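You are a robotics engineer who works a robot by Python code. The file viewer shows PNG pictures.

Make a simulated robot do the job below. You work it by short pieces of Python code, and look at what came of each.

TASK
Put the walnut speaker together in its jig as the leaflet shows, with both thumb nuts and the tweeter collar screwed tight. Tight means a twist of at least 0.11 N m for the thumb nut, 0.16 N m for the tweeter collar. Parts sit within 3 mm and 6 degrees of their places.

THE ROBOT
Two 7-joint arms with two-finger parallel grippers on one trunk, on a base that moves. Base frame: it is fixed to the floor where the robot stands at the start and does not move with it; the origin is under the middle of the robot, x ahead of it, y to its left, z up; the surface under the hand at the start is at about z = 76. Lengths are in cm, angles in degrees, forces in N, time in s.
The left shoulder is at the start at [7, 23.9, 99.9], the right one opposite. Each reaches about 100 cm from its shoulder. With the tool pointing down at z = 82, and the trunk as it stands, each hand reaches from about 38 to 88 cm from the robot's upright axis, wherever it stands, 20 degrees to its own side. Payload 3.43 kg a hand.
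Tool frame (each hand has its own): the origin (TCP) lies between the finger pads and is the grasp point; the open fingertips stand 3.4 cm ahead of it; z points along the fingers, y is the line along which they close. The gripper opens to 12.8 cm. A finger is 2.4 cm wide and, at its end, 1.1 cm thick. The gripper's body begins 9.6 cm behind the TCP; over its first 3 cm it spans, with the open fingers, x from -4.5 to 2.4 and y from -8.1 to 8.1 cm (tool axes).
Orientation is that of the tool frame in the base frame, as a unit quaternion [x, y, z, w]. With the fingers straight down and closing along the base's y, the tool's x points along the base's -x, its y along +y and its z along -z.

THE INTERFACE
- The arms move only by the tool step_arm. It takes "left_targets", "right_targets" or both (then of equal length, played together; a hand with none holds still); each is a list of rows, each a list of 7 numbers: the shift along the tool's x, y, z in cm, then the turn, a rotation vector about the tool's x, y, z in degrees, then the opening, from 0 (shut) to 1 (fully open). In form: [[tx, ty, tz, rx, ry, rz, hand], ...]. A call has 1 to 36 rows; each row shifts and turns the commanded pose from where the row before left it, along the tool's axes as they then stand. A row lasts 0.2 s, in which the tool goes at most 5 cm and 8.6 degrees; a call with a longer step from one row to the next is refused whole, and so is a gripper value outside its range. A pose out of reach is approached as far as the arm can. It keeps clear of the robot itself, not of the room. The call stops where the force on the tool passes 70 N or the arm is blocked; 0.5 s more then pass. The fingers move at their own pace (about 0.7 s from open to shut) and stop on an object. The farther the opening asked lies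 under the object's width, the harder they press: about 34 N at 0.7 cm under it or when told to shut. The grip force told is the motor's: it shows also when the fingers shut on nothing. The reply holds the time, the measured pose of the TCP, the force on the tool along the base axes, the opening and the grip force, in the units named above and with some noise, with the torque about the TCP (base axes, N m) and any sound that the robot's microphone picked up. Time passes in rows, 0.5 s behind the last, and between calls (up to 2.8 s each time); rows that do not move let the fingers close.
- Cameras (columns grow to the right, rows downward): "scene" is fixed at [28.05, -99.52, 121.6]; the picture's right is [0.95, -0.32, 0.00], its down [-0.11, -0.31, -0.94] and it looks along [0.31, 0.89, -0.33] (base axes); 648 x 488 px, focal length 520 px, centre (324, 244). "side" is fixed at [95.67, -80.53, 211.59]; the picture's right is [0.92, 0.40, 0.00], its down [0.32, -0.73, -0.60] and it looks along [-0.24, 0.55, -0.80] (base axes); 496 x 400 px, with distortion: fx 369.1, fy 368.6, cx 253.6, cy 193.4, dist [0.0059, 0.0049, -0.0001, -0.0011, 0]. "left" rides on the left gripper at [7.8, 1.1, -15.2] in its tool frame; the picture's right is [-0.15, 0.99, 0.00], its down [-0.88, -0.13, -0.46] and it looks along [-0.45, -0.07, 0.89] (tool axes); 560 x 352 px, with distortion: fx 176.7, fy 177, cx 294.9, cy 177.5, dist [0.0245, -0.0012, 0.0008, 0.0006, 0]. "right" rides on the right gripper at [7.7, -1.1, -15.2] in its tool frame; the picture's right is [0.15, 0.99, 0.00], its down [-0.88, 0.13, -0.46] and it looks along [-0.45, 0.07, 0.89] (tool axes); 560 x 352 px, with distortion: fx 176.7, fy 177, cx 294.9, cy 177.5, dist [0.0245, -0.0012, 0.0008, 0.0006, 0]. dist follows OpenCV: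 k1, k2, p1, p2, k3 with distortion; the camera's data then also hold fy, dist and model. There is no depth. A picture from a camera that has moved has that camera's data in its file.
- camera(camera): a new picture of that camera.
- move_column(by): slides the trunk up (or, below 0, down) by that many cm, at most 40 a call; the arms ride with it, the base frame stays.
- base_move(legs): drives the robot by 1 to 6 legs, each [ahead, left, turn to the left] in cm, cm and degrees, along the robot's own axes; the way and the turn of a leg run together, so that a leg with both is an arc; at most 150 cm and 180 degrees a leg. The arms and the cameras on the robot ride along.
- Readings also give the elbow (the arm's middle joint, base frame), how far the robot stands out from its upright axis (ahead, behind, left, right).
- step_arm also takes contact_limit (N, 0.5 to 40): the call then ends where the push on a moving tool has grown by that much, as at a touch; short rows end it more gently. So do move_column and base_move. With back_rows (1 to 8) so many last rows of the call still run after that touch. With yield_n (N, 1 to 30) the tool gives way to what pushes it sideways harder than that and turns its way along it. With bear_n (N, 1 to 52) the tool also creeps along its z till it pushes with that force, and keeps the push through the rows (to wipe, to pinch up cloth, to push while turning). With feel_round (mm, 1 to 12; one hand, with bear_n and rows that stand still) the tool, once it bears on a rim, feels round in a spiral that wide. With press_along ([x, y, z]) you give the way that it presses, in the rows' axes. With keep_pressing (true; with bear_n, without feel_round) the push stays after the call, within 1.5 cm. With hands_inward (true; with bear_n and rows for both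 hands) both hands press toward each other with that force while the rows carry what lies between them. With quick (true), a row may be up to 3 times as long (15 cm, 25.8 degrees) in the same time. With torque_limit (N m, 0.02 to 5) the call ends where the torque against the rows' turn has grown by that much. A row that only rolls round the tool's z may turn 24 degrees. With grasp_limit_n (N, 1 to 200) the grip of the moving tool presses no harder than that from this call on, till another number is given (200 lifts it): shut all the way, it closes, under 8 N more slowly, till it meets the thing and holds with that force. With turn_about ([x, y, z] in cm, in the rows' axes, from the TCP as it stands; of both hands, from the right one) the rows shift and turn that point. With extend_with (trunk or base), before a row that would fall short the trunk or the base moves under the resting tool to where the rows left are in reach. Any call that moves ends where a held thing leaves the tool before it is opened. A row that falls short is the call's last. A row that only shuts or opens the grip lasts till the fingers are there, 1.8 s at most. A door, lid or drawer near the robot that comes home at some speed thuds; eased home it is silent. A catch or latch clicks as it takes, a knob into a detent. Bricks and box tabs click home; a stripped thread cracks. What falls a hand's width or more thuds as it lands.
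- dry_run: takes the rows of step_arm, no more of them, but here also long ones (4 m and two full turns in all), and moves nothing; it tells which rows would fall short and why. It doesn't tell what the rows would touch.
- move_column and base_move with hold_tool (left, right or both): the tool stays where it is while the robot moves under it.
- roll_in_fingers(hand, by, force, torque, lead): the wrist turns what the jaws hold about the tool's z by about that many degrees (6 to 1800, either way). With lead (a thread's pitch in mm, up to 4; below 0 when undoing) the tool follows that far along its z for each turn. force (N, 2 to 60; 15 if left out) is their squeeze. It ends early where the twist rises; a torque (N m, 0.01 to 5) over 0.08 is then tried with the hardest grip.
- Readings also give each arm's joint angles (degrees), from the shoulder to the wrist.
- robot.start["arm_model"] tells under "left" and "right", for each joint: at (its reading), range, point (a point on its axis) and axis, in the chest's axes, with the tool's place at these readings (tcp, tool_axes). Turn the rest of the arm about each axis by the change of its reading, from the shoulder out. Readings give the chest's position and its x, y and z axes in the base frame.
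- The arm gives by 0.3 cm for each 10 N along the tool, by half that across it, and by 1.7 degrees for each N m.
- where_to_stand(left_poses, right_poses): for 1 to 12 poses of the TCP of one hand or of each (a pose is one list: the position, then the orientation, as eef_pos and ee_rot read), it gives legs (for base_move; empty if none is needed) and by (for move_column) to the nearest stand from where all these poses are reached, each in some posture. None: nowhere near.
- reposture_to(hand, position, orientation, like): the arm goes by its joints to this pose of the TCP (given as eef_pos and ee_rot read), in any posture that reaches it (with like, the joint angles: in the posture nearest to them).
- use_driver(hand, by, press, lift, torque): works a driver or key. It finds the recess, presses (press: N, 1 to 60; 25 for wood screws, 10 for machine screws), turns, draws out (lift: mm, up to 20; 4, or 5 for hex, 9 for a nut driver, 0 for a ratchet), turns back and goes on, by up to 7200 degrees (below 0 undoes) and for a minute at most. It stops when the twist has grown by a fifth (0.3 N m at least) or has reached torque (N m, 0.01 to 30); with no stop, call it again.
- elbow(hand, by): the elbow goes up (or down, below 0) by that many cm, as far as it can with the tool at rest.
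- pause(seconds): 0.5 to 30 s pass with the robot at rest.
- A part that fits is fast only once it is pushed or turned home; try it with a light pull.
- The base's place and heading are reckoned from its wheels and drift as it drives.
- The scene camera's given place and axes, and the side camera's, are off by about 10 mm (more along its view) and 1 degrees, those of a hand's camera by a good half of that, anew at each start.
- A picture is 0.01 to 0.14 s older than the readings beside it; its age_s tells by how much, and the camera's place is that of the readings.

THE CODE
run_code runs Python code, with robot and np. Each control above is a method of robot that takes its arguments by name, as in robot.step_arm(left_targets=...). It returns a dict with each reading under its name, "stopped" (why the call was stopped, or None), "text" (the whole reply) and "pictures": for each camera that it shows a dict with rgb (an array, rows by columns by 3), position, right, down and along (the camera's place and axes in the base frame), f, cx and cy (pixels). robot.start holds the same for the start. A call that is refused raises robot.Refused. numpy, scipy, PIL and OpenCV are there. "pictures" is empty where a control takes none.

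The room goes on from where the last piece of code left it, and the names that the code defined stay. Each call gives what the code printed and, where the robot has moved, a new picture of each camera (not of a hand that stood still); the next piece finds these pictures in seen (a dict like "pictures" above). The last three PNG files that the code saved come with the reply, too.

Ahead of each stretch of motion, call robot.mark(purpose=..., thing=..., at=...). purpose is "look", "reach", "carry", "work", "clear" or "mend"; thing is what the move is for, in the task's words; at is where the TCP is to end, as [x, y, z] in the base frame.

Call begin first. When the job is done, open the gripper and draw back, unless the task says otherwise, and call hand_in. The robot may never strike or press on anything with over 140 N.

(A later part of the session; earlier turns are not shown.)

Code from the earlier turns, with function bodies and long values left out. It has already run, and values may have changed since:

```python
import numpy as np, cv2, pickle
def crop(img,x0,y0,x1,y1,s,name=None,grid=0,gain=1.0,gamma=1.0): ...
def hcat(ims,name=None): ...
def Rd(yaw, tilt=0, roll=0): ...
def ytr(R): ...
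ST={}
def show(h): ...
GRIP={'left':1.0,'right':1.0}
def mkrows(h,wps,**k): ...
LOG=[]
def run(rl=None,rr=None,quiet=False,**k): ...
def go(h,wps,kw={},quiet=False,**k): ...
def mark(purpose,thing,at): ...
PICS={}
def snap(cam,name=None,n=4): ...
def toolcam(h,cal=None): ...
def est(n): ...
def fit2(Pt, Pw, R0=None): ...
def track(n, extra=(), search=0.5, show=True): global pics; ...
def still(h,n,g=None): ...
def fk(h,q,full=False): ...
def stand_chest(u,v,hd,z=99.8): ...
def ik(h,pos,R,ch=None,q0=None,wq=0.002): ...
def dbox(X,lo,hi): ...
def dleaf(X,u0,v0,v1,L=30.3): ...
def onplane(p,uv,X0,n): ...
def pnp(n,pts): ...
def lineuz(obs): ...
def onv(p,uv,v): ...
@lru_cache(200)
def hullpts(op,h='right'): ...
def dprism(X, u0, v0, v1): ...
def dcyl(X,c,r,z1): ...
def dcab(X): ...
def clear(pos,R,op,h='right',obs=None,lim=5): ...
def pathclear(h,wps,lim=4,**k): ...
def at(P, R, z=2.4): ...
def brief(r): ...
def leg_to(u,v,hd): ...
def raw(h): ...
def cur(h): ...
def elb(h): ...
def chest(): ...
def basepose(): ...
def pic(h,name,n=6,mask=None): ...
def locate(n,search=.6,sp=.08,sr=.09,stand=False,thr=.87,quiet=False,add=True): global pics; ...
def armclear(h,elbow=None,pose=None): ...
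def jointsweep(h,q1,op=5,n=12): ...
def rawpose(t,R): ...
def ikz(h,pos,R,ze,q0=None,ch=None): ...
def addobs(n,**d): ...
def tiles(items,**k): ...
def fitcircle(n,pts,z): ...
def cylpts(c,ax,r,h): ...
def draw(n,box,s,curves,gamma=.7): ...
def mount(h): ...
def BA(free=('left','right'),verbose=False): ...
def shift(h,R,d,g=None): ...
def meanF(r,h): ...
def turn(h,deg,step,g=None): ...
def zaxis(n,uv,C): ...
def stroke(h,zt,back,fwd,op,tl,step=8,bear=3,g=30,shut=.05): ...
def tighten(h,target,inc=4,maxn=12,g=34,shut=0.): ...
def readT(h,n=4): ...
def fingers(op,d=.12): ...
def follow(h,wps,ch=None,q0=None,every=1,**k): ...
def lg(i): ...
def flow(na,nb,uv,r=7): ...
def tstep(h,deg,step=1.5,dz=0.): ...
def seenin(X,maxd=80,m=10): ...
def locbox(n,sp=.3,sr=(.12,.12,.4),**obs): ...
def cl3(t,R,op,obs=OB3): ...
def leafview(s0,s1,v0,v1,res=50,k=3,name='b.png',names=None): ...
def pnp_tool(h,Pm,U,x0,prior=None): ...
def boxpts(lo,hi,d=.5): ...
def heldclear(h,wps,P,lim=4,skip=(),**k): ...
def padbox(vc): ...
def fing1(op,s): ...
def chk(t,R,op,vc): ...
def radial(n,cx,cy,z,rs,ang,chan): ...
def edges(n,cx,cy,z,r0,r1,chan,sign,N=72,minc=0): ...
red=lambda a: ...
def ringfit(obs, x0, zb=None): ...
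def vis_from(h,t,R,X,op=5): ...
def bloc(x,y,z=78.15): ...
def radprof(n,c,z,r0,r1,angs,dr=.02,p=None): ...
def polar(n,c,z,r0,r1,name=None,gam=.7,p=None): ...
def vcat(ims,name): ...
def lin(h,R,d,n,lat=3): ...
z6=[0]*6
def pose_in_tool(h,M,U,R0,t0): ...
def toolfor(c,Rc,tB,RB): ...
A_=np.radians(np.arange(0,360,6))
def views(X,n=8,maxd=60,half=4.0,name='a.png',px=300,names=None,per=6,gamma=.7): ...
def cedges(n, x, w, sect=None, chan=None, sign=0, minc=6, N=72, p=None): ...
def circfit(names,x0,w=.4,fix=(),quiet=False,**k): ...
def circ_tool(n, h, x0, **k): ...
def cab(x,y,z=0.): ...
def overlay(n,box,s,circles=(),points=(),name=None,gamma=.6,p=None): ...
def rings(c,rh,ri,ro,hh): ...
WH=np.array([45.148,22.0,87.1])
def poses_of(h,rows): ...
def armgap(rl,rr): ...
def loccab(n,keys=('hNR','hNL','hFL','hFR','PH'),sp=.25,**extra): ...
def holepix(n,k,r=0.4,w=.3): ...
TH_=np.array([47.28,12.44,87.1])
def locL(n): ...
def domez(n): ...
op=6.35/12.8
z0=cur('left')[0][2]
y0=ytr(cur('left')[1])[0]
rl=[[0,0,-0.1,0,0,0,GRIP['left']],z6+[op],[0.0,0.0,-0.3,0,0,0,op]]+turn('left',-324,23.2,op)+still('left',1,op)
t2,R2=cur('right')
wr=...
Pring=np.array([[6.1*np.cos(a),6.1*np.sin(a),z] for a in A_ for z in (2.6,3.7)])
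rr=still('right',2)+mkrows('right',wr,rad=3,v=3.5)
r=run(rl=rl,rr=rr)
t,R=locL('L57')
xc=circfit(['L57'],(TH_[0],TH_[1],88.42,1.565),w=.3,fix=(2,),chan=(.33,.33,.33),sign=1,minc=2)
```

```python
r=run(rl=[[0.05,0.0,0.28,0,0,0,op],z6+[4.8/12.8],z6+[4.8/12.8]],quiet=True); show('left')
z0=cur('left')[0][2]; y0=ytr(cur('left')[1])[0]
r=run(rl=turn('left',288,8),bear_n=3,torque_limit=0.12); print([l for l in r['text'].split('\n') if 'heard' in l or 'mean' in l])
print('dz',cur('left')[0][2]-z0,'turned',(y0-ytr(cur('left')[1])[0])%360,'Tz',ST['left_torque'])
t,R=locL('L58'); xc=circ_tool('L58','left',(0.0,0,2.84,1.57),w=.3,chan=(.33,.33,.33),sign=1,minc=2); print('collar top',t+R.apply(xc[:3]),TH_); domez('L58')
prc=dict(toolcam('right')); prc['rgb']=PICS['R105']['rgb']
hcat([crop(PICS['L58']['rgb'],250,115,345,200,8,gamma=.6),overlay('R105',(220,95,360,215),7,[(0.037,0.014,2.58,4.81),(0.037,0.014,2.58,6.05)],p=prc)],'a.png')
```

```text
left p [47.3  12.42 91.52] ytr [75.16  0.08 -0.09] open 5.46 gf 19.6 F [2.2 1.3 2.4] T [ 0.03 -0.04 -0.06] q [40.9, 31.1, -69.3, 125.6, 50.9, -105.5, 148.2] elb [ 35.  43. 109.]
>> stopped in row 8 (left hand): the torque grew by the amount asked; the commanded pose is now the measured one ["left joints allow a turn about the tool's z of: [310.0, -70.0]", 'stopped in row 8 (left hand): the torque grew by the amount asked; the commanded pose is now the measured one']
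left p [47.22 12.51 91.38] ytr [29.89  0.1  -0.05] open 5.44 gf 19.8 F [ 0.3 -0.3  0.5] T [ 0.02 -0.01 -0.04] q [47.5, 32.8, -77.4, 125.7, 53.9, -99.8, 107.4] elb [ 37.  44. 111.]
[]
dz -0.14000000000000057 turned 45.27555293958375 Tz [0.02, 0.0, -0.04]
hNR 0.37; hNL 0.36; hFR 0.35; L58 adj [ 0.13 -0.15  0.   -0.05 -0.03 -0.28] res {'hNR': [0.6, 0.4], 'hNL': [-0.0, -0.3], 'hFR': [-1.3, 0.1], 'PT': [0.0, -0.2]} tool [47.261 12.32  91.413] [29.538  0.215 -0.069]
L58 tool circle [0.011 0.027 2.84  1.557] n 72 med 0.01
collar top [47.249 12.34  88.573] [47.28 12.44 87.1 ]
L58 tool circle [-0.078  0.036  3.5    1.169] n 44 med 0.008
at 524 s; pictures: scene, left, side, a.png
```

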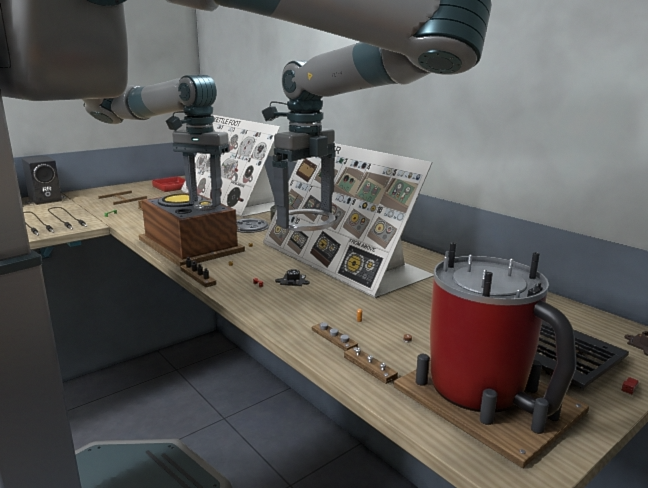

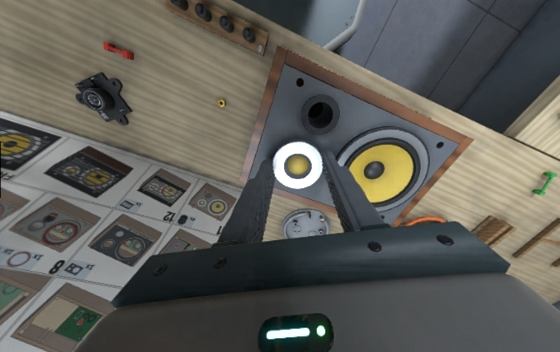

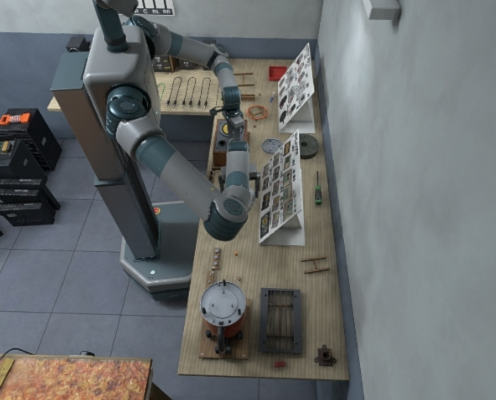

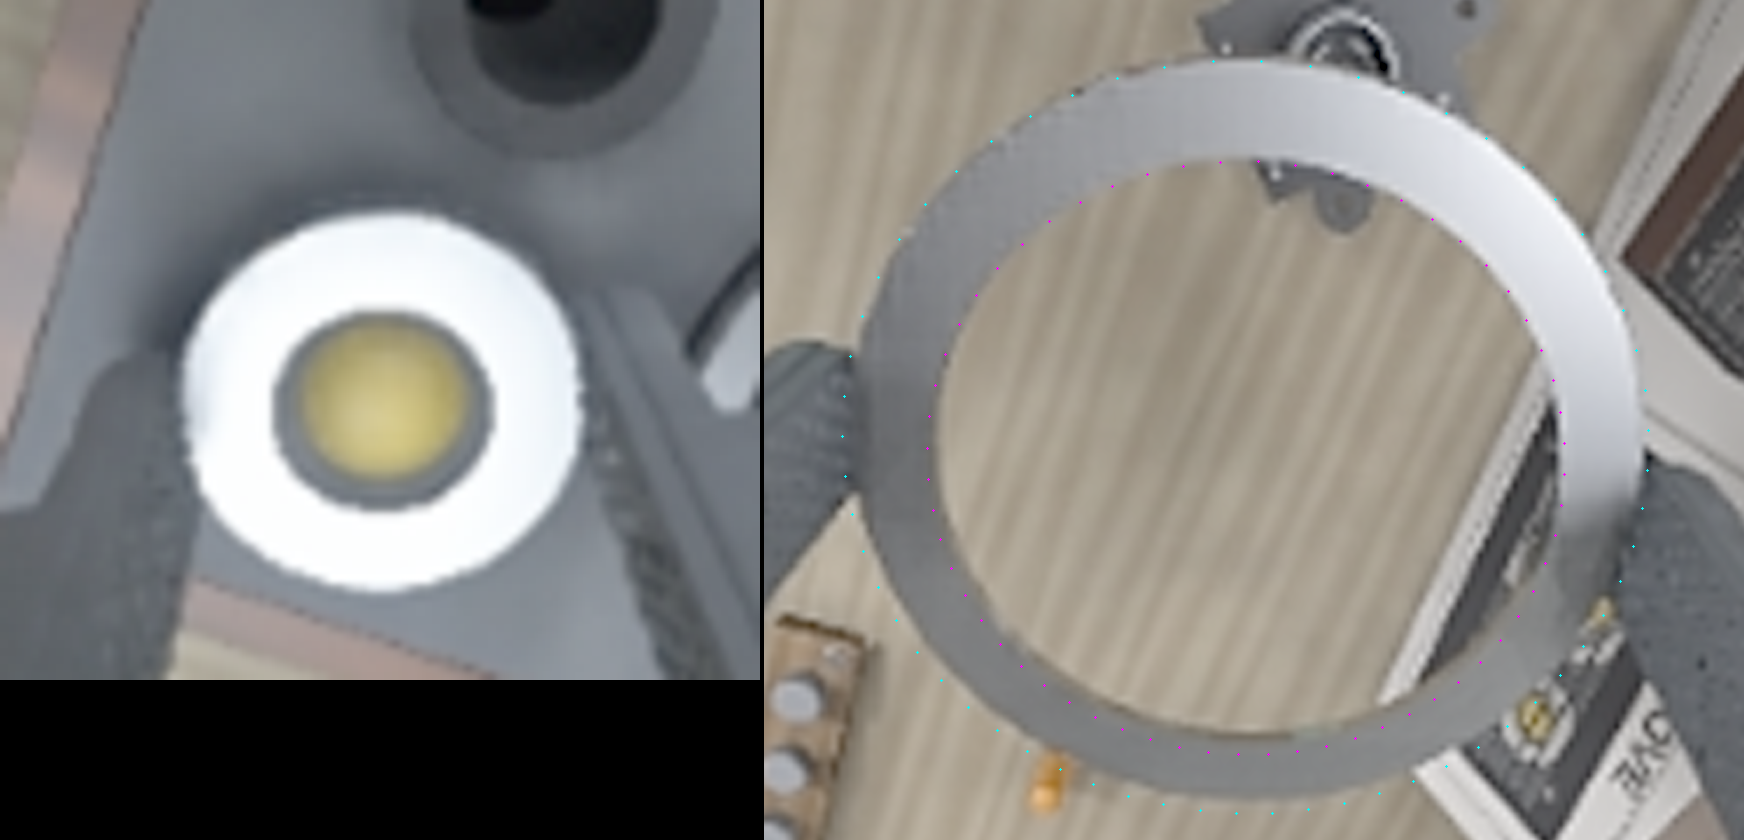

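```python
pic('right','R106'); print(ST['right_opening'],ST['right_grasp_force'],ST['clock'])
def ringpose(n,ri=4.81,ro=None,x0=(0.04,0,2.6,0,0),h='right'):
    p=dict(toolcam(h)); p['rgb']=PICS[n]['rgb']; p['mask']=PICS[n]['mask']
    x=circ_tool(n,h,(x0[0],x0[1],x0[2],ri),w=.3,sect=[(180,100)])
    e=cedges(n,x,.2,p=p,sect=[(180,100)])
    xo=circ_tool(n,h,(x[0],x[1],x0[2],x[3]*1.245),w=.25,sect=[(0,75)],minc=3)
    return x,xo
for n in ['R104','R105','R106']: ringpose(n)
ims=[]
for n in ['R104','R105','R106']:
    prc['rgb']=PICS[n]['rgb']; ims.append(overlay(n,(222,95,358,220),4.6,[(0.037,0.014,2.58,4.81),(0.037,0.014,2.58,6.0)],p=dict(prc)))
hcat(ims,'a.png')
snap('scene','SC7'); crop(PICS['SC7']['rgb'],265,190,350,245,14,'b.png',gamma=.7)
```

```text
12.02 19.7 524.5
R104 tool circle [0.04  0.011 2.6   4.806] n 40 med 0.01
R104 tool circle [ 0.19  -0.001  2.6    6.113] n 27 med 0.011
R105 tool circle [0.193 0.026 2.6   4.696] n 40 med 0.018
R105 tool circle [0.227 0.019 2.6   5.969] n 27 med 0.012
R106 tool circle [0.201 0.019 2.6   4.695] n 40 med 0.013
R106 tool circle [0.264 0.028 2.6   5.994] n 27 med 0.013
at 524 s; pictures: a.png, b.png
```

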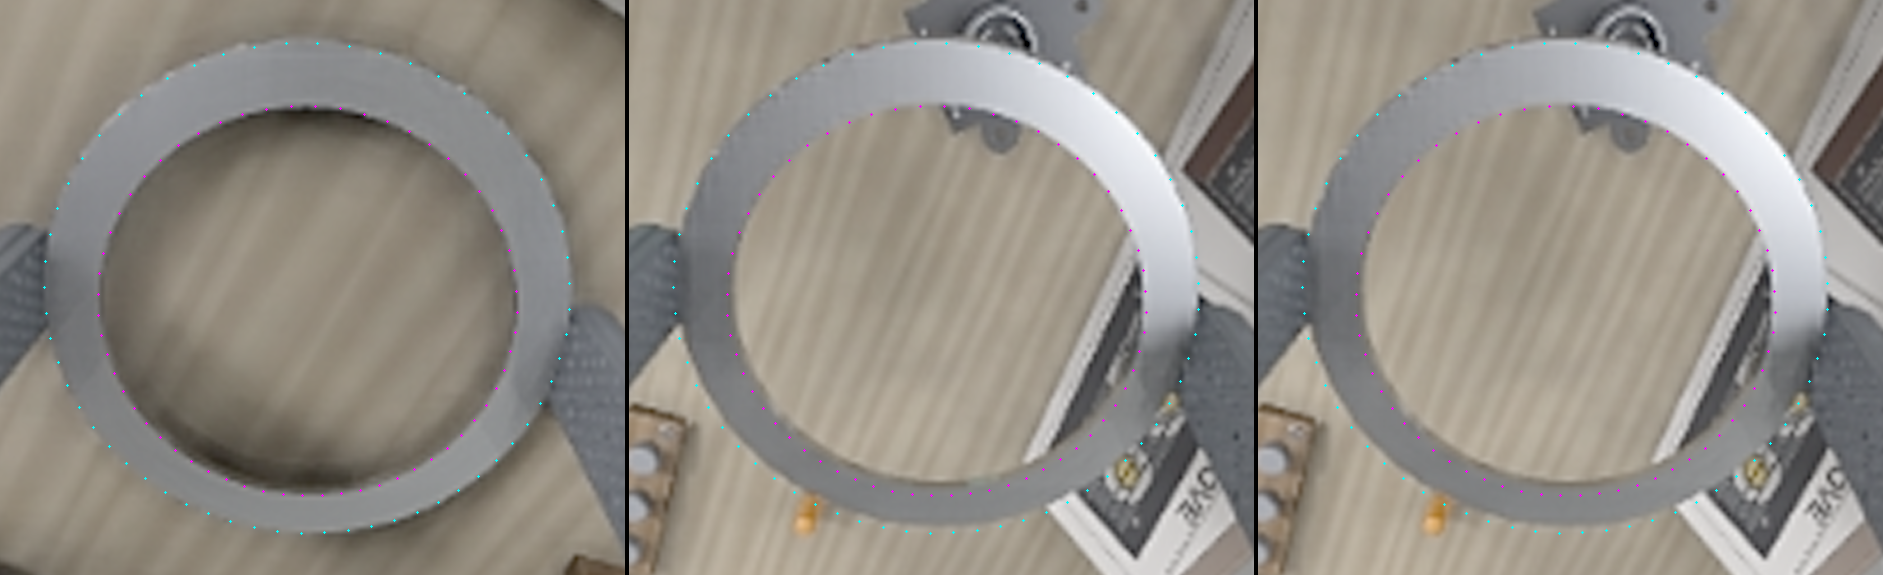

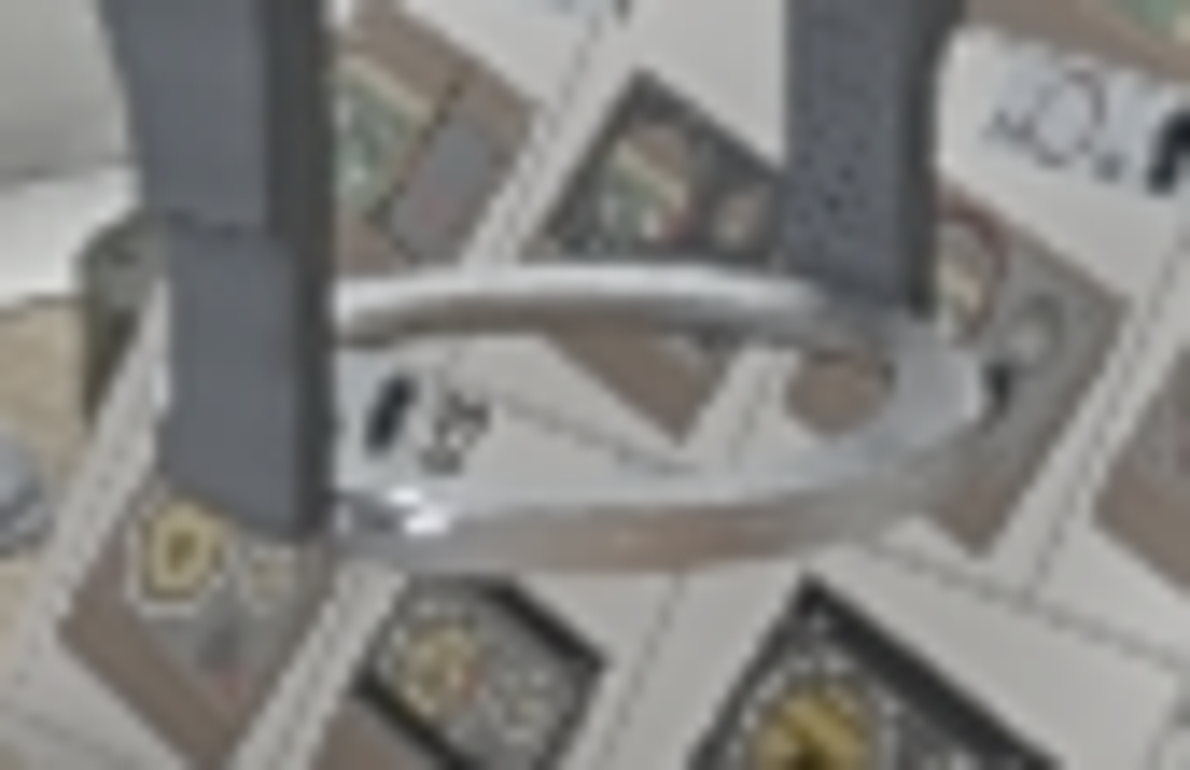

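```python
r=run(rr=[z6+[10.6/12.8]]*2,grasp_limit_n=40,quiet=True); show('right')
pic('right','R107'); ringpose('R107')
for i in range(2):
    T,r=tstep('left',12,step=3)
```

```text
right p [ 51.9  -22.19  94.77] ytr [-79.96   0.04   0.16] open 11.98 gf 33.2 F [-0.1 -0.4  1.3] T [-0.03  0.   -0.04] q [71.6, 52.1, -102.0, 132.6, -117.0, 78.9, -7.5] elb [ 50. -55. 126.]
R107 tool circle [0.193 0.028 2.6   4.696] n 40 med 0.014
R107 tool circle [0.183 0.015 2.6   5.935] n 27 med 0.014
12 Tz 0.12 J7 97.0 F [-1.5 -1.   0. ] z 91.38 []
12 Tz 0.67 J7 87.3 F [-1.   0.8 -0.2] z 91.38 []
at 528 s; pictures: scene, left, side
```

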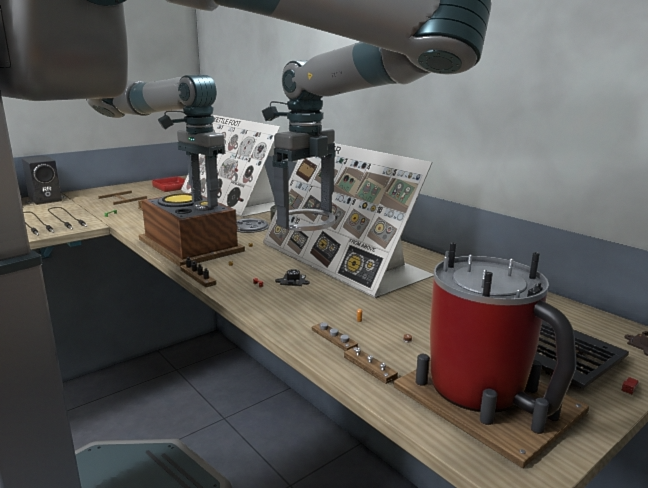

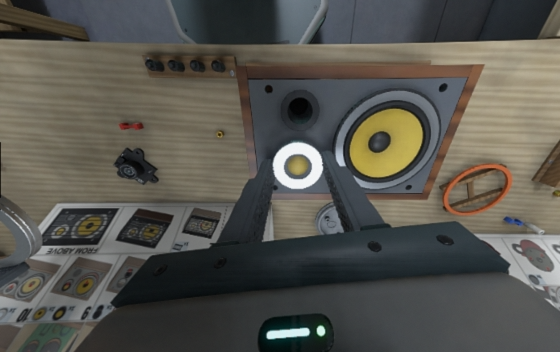

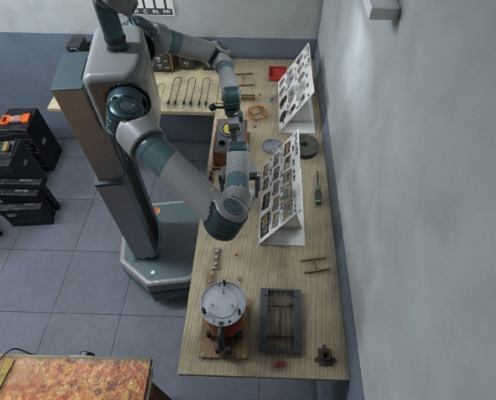

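```python
print([l for l in LOG[-1].split('\n') if 'torque' in l or 'heard' in l])
t,R=cur('left'); mark('clear','tweeter collar',t+[0,0,4])
r=run(rl=[z6+[6.3/12.8],[0,0,-1.2,0,0,0,6.3/12.8],[0,0,-2.0,0,0,0,6.3/12.8]]); print([l for l in r['text'].split('\n') if 'heard' in l])
t,R=locL('L59')
for zz in (88.3,88.45): circfit(['L59'],(TH_[0],TH_[1],zz,1.565),w=.3,fix=(2,),chan=(.33,.33,.33),sign=1,minc=2)
crop(PICS['L59']['rgb'],225,60,450,210,7,'a.png',gamma=.7)
pic('right','R108'); ringpose('R108')
views((36.3,-4,78),n=12,half=7.5,name='b.png',px=450,per=4)
```

```text
['left_torque: [0.05, 0.07, 0.67]', 'right_torque: [0.0, 0.02, -0.01]']
>> None ["left joints allow a turn about the tool's z of: [290.0, -90.0]"]
left p [47.22 12.4  94.5 ] ytr [ 6.43  0.06 -0.25] open 6.24 gf 0.0 F [-0.2 -0.2  0.6] T [0.01 0.01 0.  ] q [53.9, 33.5, -80.5, 128.4, 59.2, -98.8, 88.2] elb [ 39.  45. 115.]
[]
hNR 0.36; hNL 0.37; hFL 0.35; hFR 0.37; L59 adj [ 0.08  0.03 -0.07  0.01 -0.02  0.05] res {'hNR': [0.2, 0.1], 'hNL': [-0.1, 0.0], 'hFL': [0.1, 0.1], 'hFR': [0.1, 0.0], 'PT': [-0.3, -0.2]} tool [47.356 12.343 94.411] [ 6.329  0.181 -0.398]
[47.308 12.42  88.3    1.556] n 72 med 0.011
[47.25  12.419 88.45   1.547] n 72 med 0.012
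R108 tool circle [0.196 0.021 2.6   4.699] n 40 med 0.01
R108 tool circle [0.218 0.015 2.6   5.958] n 27 med 0.01
at 530 s; pictures: scene, left, side, a.png, b.png
```

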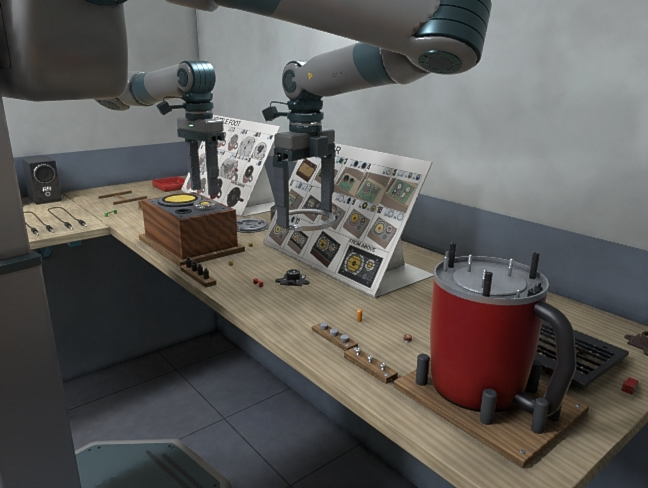

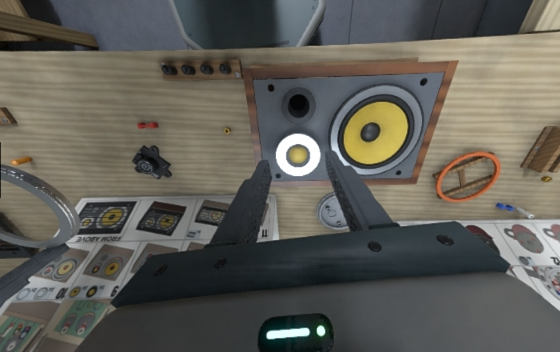

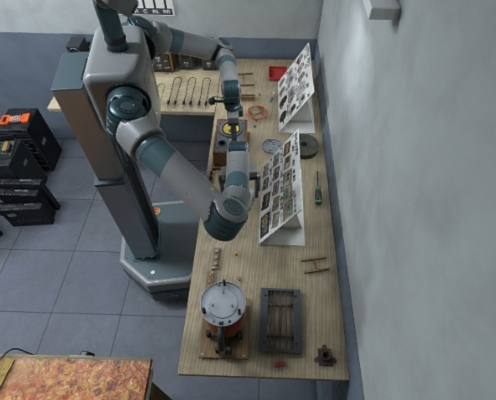

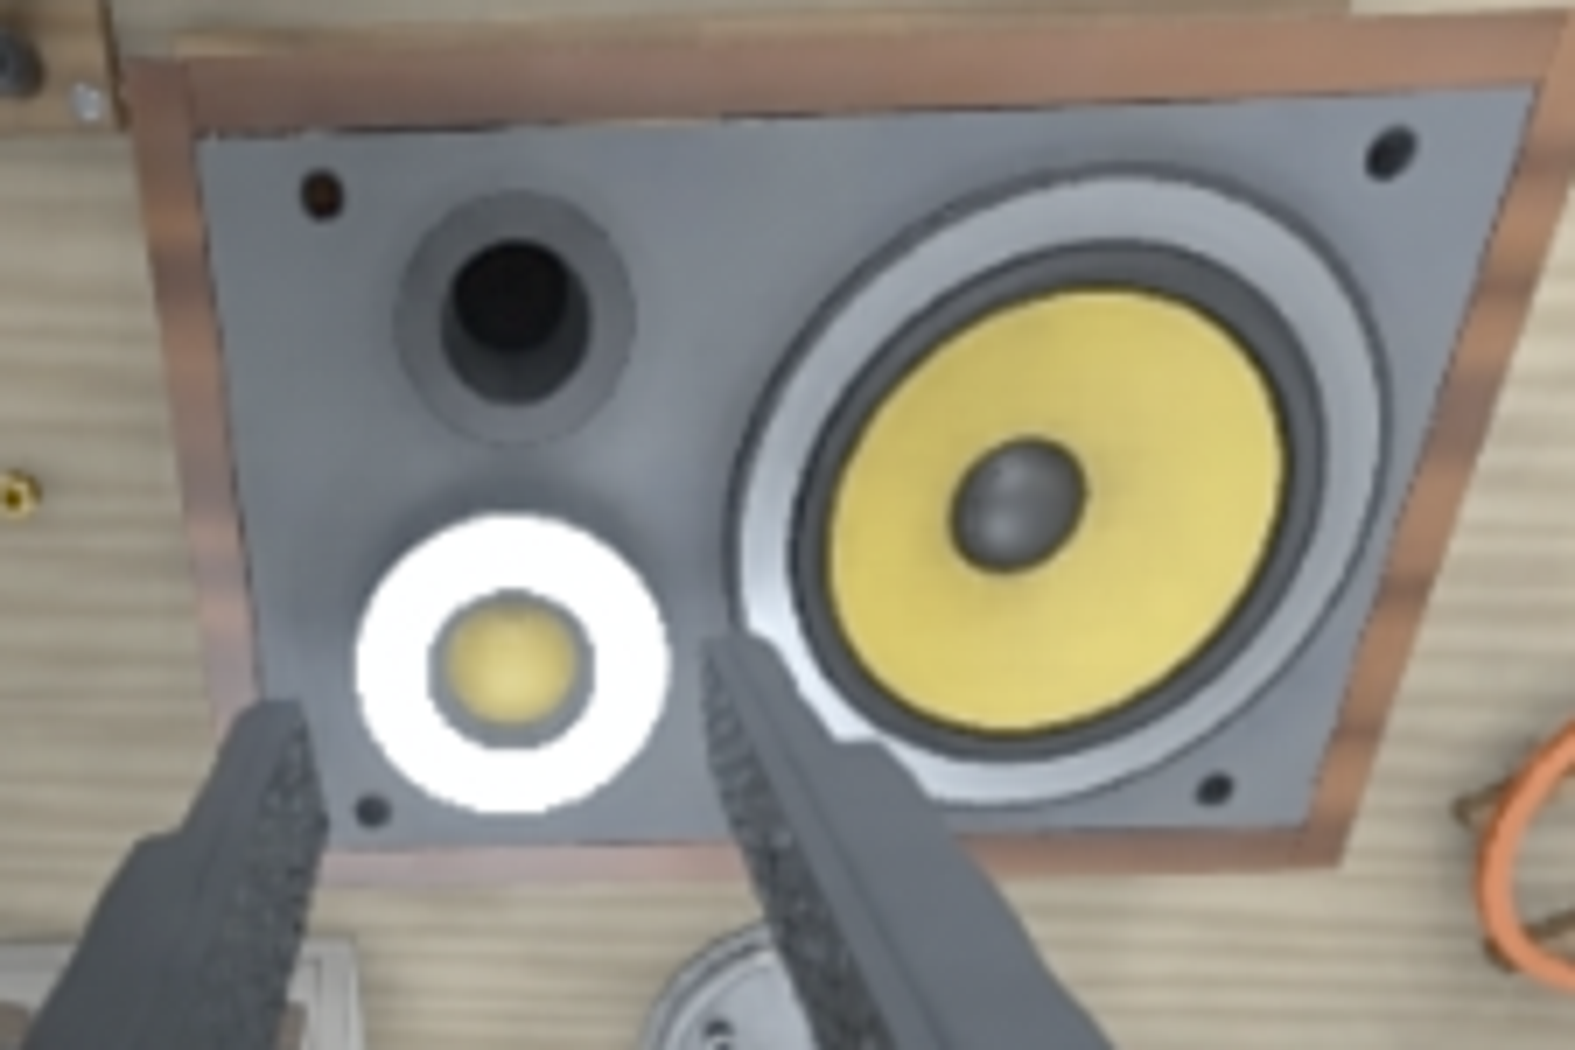

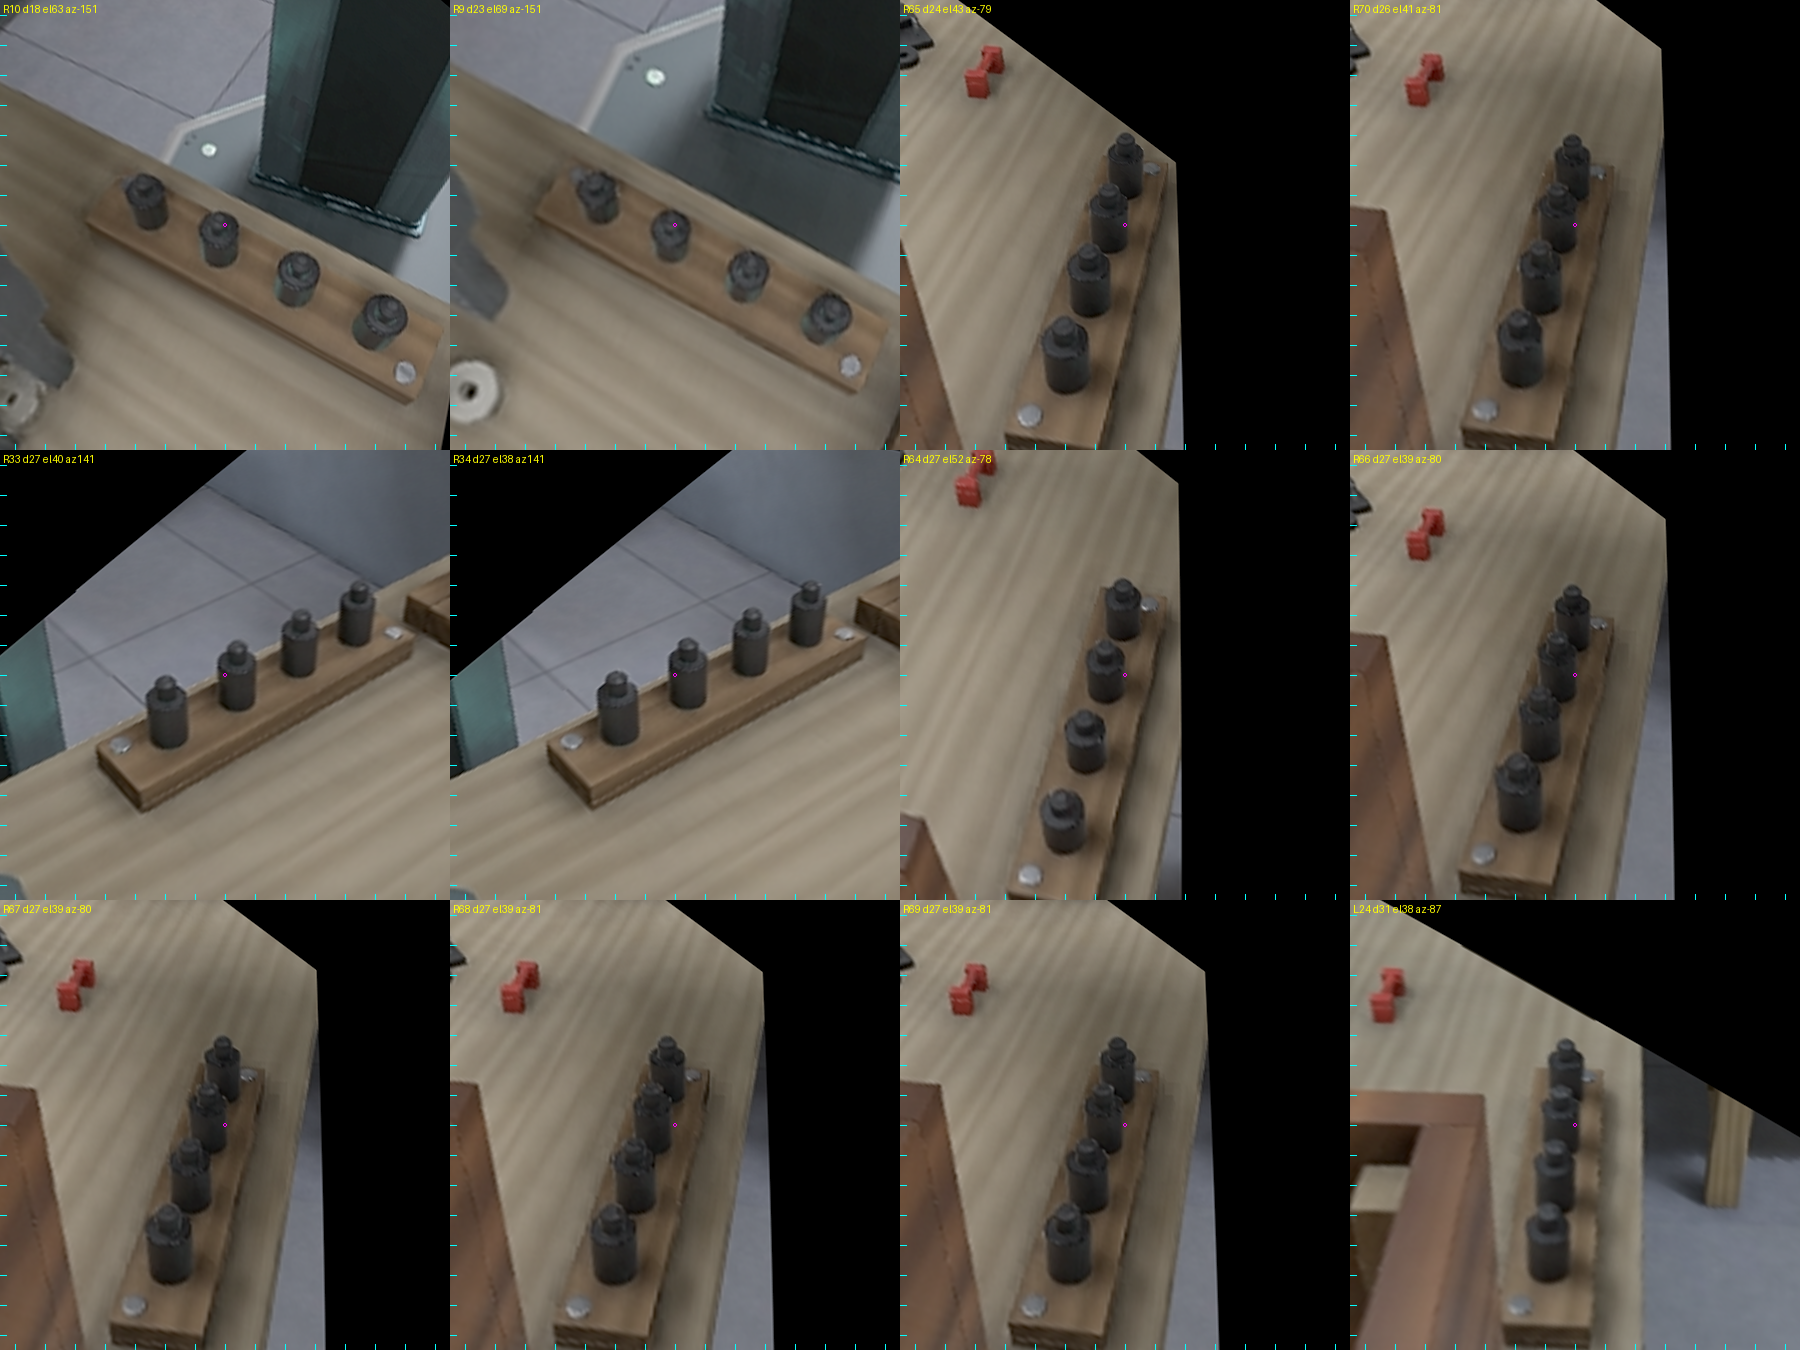

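```python
t,R=cur('left'); t2,R2=cur('right')
wl=[(t+[0,3,3.5],R,None),(np.array([45,58,101.]),Rd(0),None)]
wr=[(np.array([49.5,-6,94.6]),Rd(-80),None)]
rl=mkrows('left',wl,rad=3); rr=still('right',2)+mkrows('right',wr,v=2.2,acc=3); print(len(rl),len(rr),armgap(rl,rr),pathclear('left',wl,rad=3))
mark('carry','woofer ring',[WH[0],WH[1],91.2])
r=run(rl=rl,rr=rr)
pic('right','R109'); ringpose('R109'); locate('R109',sp=.15)
```

```text
13 13 (np.float64(16.8), 0, 13) {}
>> None ["left joints allow a turn about the tool's z of: [180.0, -150.0]", "right joints allow a turn about the tool's z of: [180.0, -200.0]"]
left p [ 44.91  57.71 101.19] ytr [ 0.09 -0.    0.  ] open 6.24 gf 0.2 F [ 0.2 -0.9 -0.3] T [0.01 0.04 0.01] q [53.5, 84.6, -68.8, 107.8, 81.9, -76.5, 15.5] elb [ 12.  63. 133.]
right p [49.64 -5.93 94.61] ytr [-79.96   0.04   0.16] open 11.98 gf 33.4 F [-0.2 -0.   0.5] T [ 0.01 -0.02  0.  ] q [69.1, 27.4, -99.1, 126.0, -116.3, 86.4, 9.0] elb [ 58. -39. 122.]
R109 tool circle [0.223 0.002 2.6   4.674] n 40 med 0.013
R109 tool circle [0.242 0.027 2.6   5.985] n 27 med 0.011
R109 36 pts, med px 0.32 adj [-0.115  0.053  0.038 -0.015  0.006  0.046] tool [49.676 -5.991 94.679] [-79.834   0.278   0.135]
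at 533 s; pictures: scene, right, left, side
```

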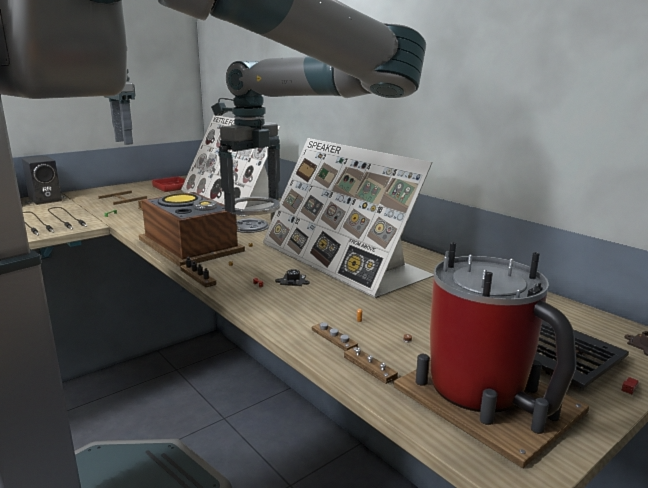

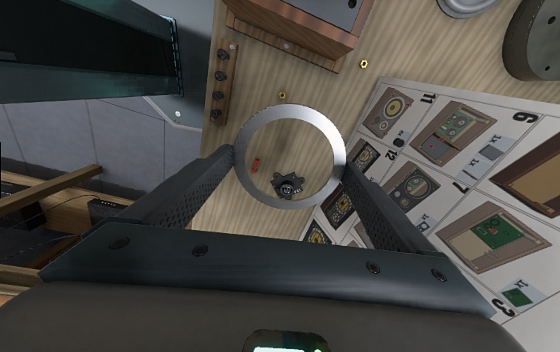

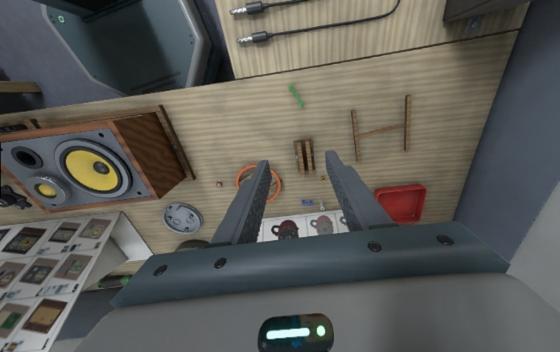

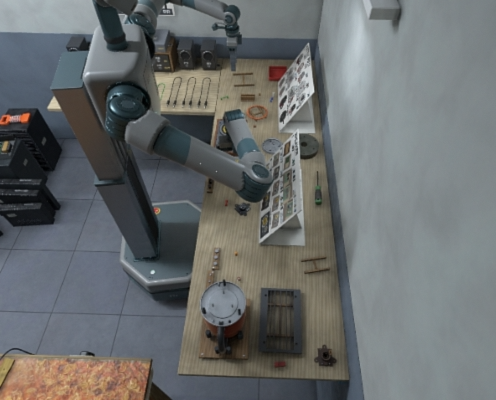

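```python
Rr_=Rd(-80); RNG=np.array([0.03,0.015,4.13]); Trg=np.array([WH[0],WH[1],88.45])-Rr_.apply(RNG)
wr=[(np.array([46.3,15,94.6]),Rr_,None),(Trg+[0,0,1.6],Rr_,None),(Trg,Rr_,None)]
r=go('right',wr,rad=1.2,v=2.4,acc=3)
pic('right','R110'); locate('R110',sp=.15); t,R=loccab('R110',keys=('hNR','hNL','hFL','hFR'))
xi,xo=ringpose('R110')
prc['rgb']=PICS['R110']['rgb']
overlay('R110',(215,85,365,220),9,[(0.03,0.015,3.03,4.81),(0.03,0.015,3.03,6.0)],p=dict(prc),name='a.png')
print(t+R.apply(RNG),WH)
```

```text
>> None ["right joints allow a turn about the tool's z of: [180.0, -190.0]"]
right p [45.16 21.92 92.61] ytr [-79.96   0.04   0.16] open 11.98 gf 33.9 F [ 0.4 -0.4 -0.4] T [-0.01 -0.05  0.  ] q [66.2, -10.9, -97.7, 90.5, -113.7, 87.6, 11.6] elb [ 55. -11. 119.]
R110 14 pts, med px 0.25 adj [-0.119 -0.024  0.063 -0.032 -0.031 -0.021] tool [45.186 21.834 92.661] [-79.93    0.194   0.056] 
hNR 0.36; hNL 0.39; hFL 0.38; hFR 0.34; R110 adj [-0.11  0.03  0.   -0.   -0.01 -0.07] res {'hNR': [0.0, -0.1], 'hNL': [-0.0, -0.1], 'hFL': [-0.1, 0.1], 'hFR': [0.1, 0.2]} tool [45.177 21.893 92.597] [-79.983   0.161   0.035]
R110 tool circle [0.212 0.012 2.6   4.674] n 40 med 0.011
R110 tool circle [0.219 0.035 2.6   5.948] n 27 med 0.012
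[45.191 21.915 88.467] [45.148 22.    87.1  ]
at 537 s; pictures: scene, right, side, a.png
```

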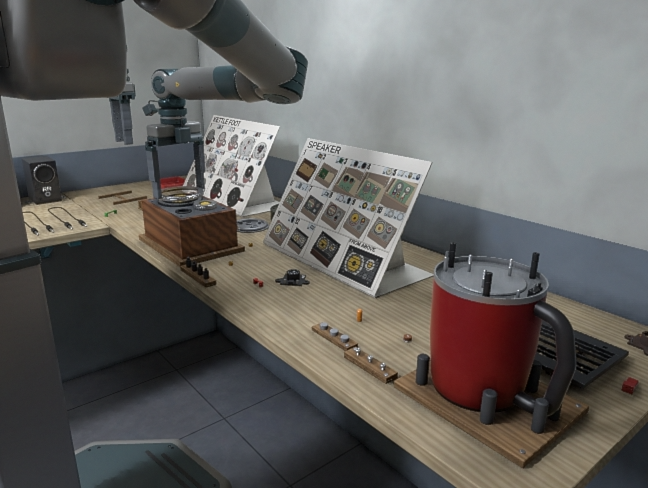

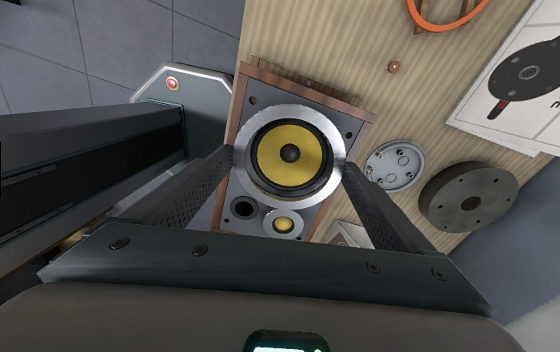

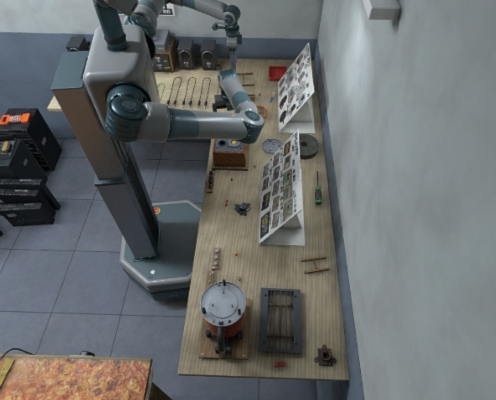

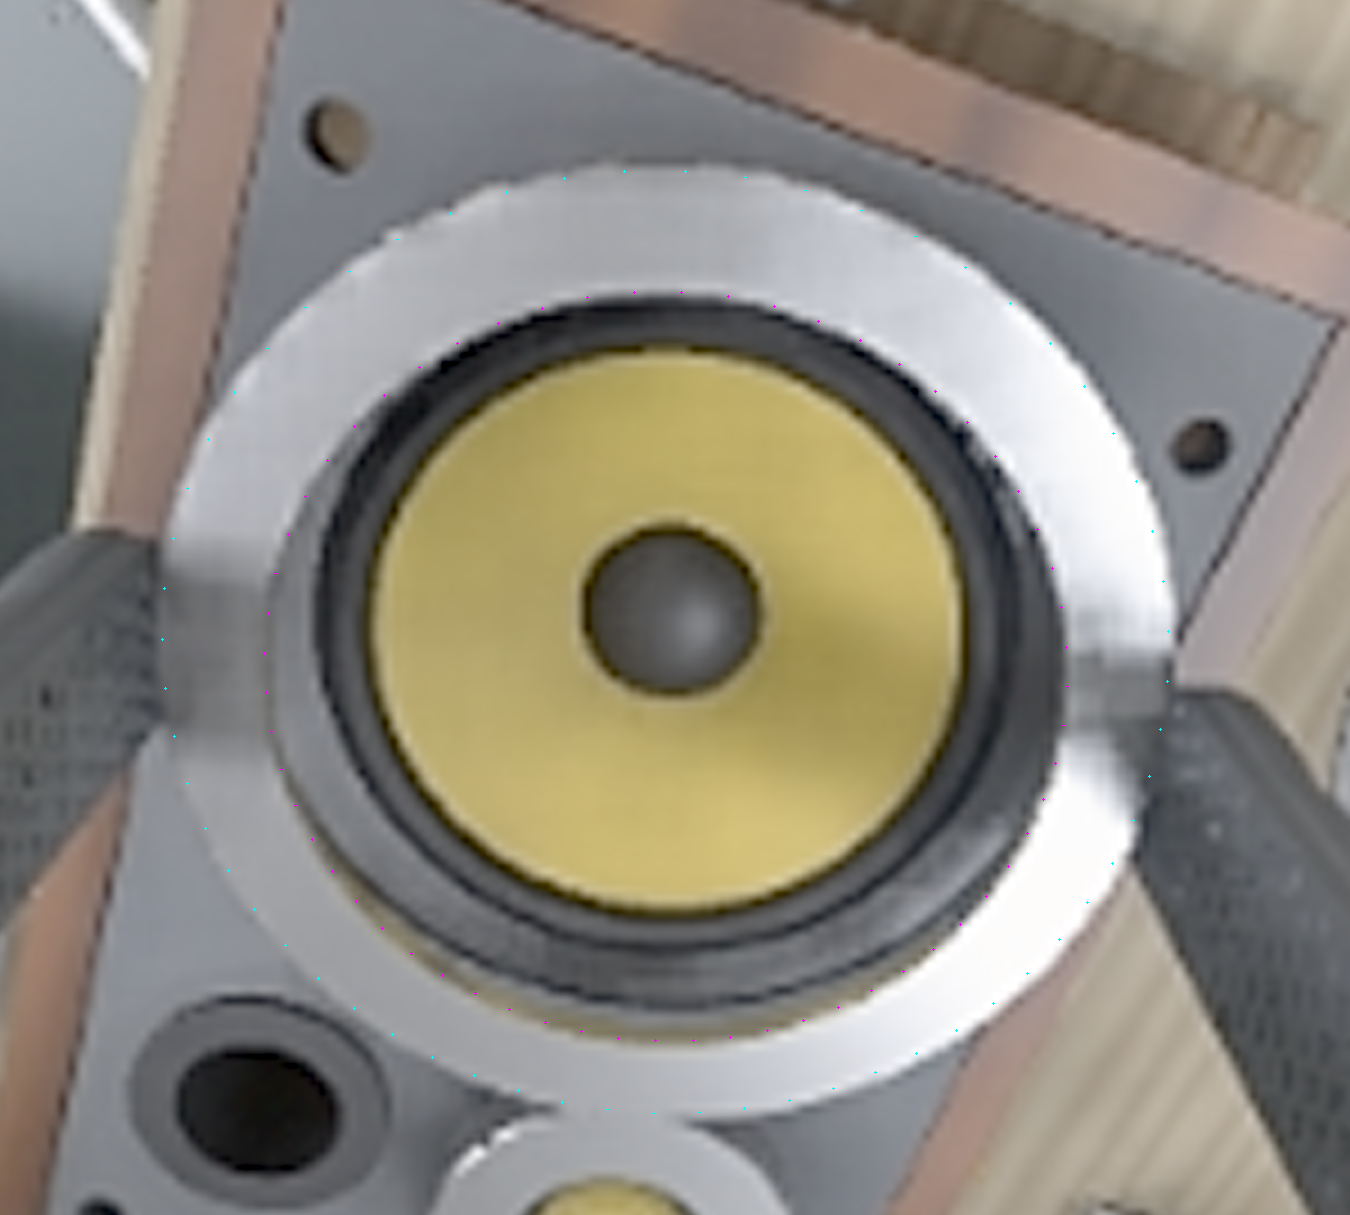

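```python
R=cur('right')[1]
r=run(rr=lin('right',R,[-0.035,0.075,-0.55],2,lat=2),quiet=True); show('right')
pic('right','R111'); locate('R111',sp=.15); t,R=loccab('R111',keys=('hNR','hNL','hFL','hFR')); print(t+R.apply(RNG),WH)
circfit(['R111'],(WH[0],WH[1],87.78,3.81),w=.3,fix=(2,),chan=(1,1,-2),sign=-1)
```

```text
right p [45.03 21.98 91.84] ytr [-79.96   0.2    0.11] open 11.98 gf 33.0 F [ 0.6 -0.4 -0.7] T [-0.02 -0.03  0.01] q [65.7, -11.1, -98.2, 89.9, -114.1, 87.1, 11.5] elb [ 54. -11. 119.]
R111 13 pts, med px 0.25 adj [-0.045  0.017 -0.063 -0.038 -0.009  0.056] tool [45.028 21.941 91.991] [-79.916   0.305   0.111] 
hNR 0.37; hNL 0.39; hFL 0.38; R111 adj [-0.05  0.04 -0.12  0.01  0.01 -0.02] res {'hNR': [0.0, -0.0], 'hNL': [0.0, -0.0], 'hFL': [-0.0, -0.0]} tool [45.012 21.974 91.932] [-79.991   0.26    0.105]
[45.032 21.989 87.802] [45.148 22.    87.1  ]
[45.124 21.959 87.78   3.81 ] n 72 med 0.009
at 538 s; pictures: scene, right, side
```

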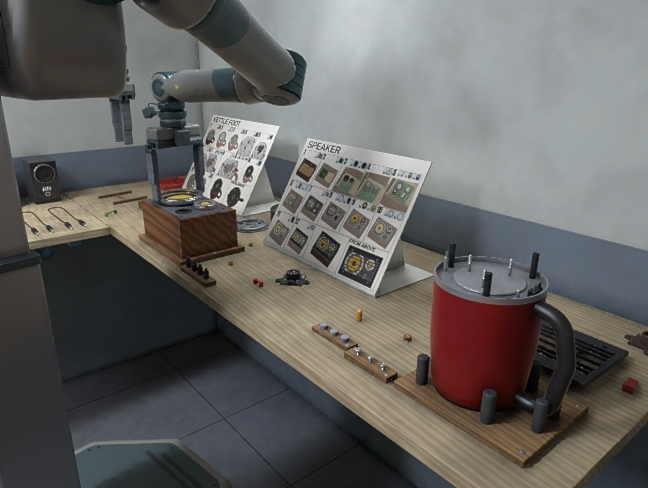

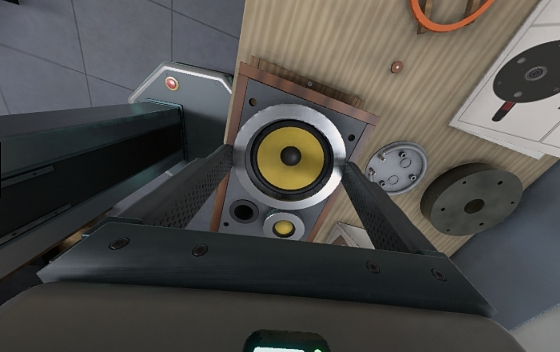

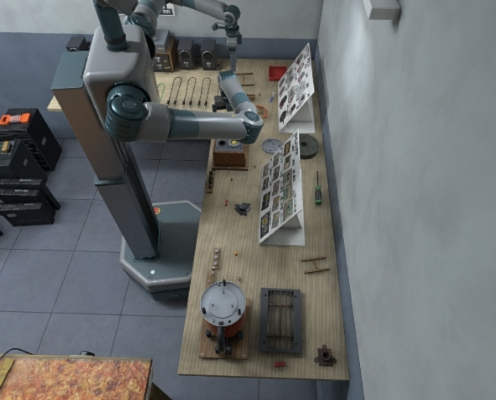

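```python
R=cur('right')[1]; mark('work','woofer ring',[WH[0],WH[1],91.2])
r=run(rr=[shift('right',R,np.array([0.08,0.0,0.0]))]+still('right',6),bear_n=8); print([l for l in r['text'].split('\n') if 'heard' in l or 'mean' in l])
pic('right','R112'); locate('R112',sp=.15); t,R=loccab('R112',keys=('hNR','hNL','hFL','hFR')); print(t+R.apply(RNG),WH)
xi,xo=ringpose('R112')
prc['rgb']=PICS['R112']['rgb']
overlay('R112',(215,85,365,220),9,[(0.03,0.015,3.03,4.81),(0.03,0.015,3.03,6.0)],p=dict(prc),name='a.png')
```

```text
>> None ["right joints allow a turn about the tool's z of: [180.0, -180.0]", 'heard: snap']
right p [45.19 22.01 91.09] ytr [-79.96   0.22  -0.4 ] open 11.98 gf 33.4 F [-0.6 -3.   8.5] T [-0.08  0.1   0.  ] q [65.0, -11.2, -98.6, 88.4, -114.2, 86.3, 10.3] elb [ 54. -11. 118.]
['left_mean force: [-0.16, 0.01, 0.12]', 'right_mean force: [0.69, -1.15, 4.11]', 'heard: snap']
R112 11 pts, med px 0.27 adj [-0.184  0.001 -0.005 -0.059 -0.012  0.059] tool [45.215 21.941 91.06 ] [-79.974   0.311  -0.366] 
hNR 0.37; hNL 0.39; hFL 0.38; R112 adj [-0.2  -0.   -0.06 -0.    0.02  0.05] res {'hNR': [0.0, 0.1], 'hNL': [0.0, -0.1], 'hFL': [-0.1, 0.0]} tool [45.187 21.953 91.   ] [-79.987   0.252  -0.386]
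[45.173 21.963 86.87 ] [45.148 22.    87.1  ]
R112 tool circle [ 0.176 -0.162  2.6    4.572] n 40 med 0.024
R112 tool circle [0.2   0.035 2.6   5.936] n 28 med 0.015
at 539 s; pictures: scene, right, side, a.png
```

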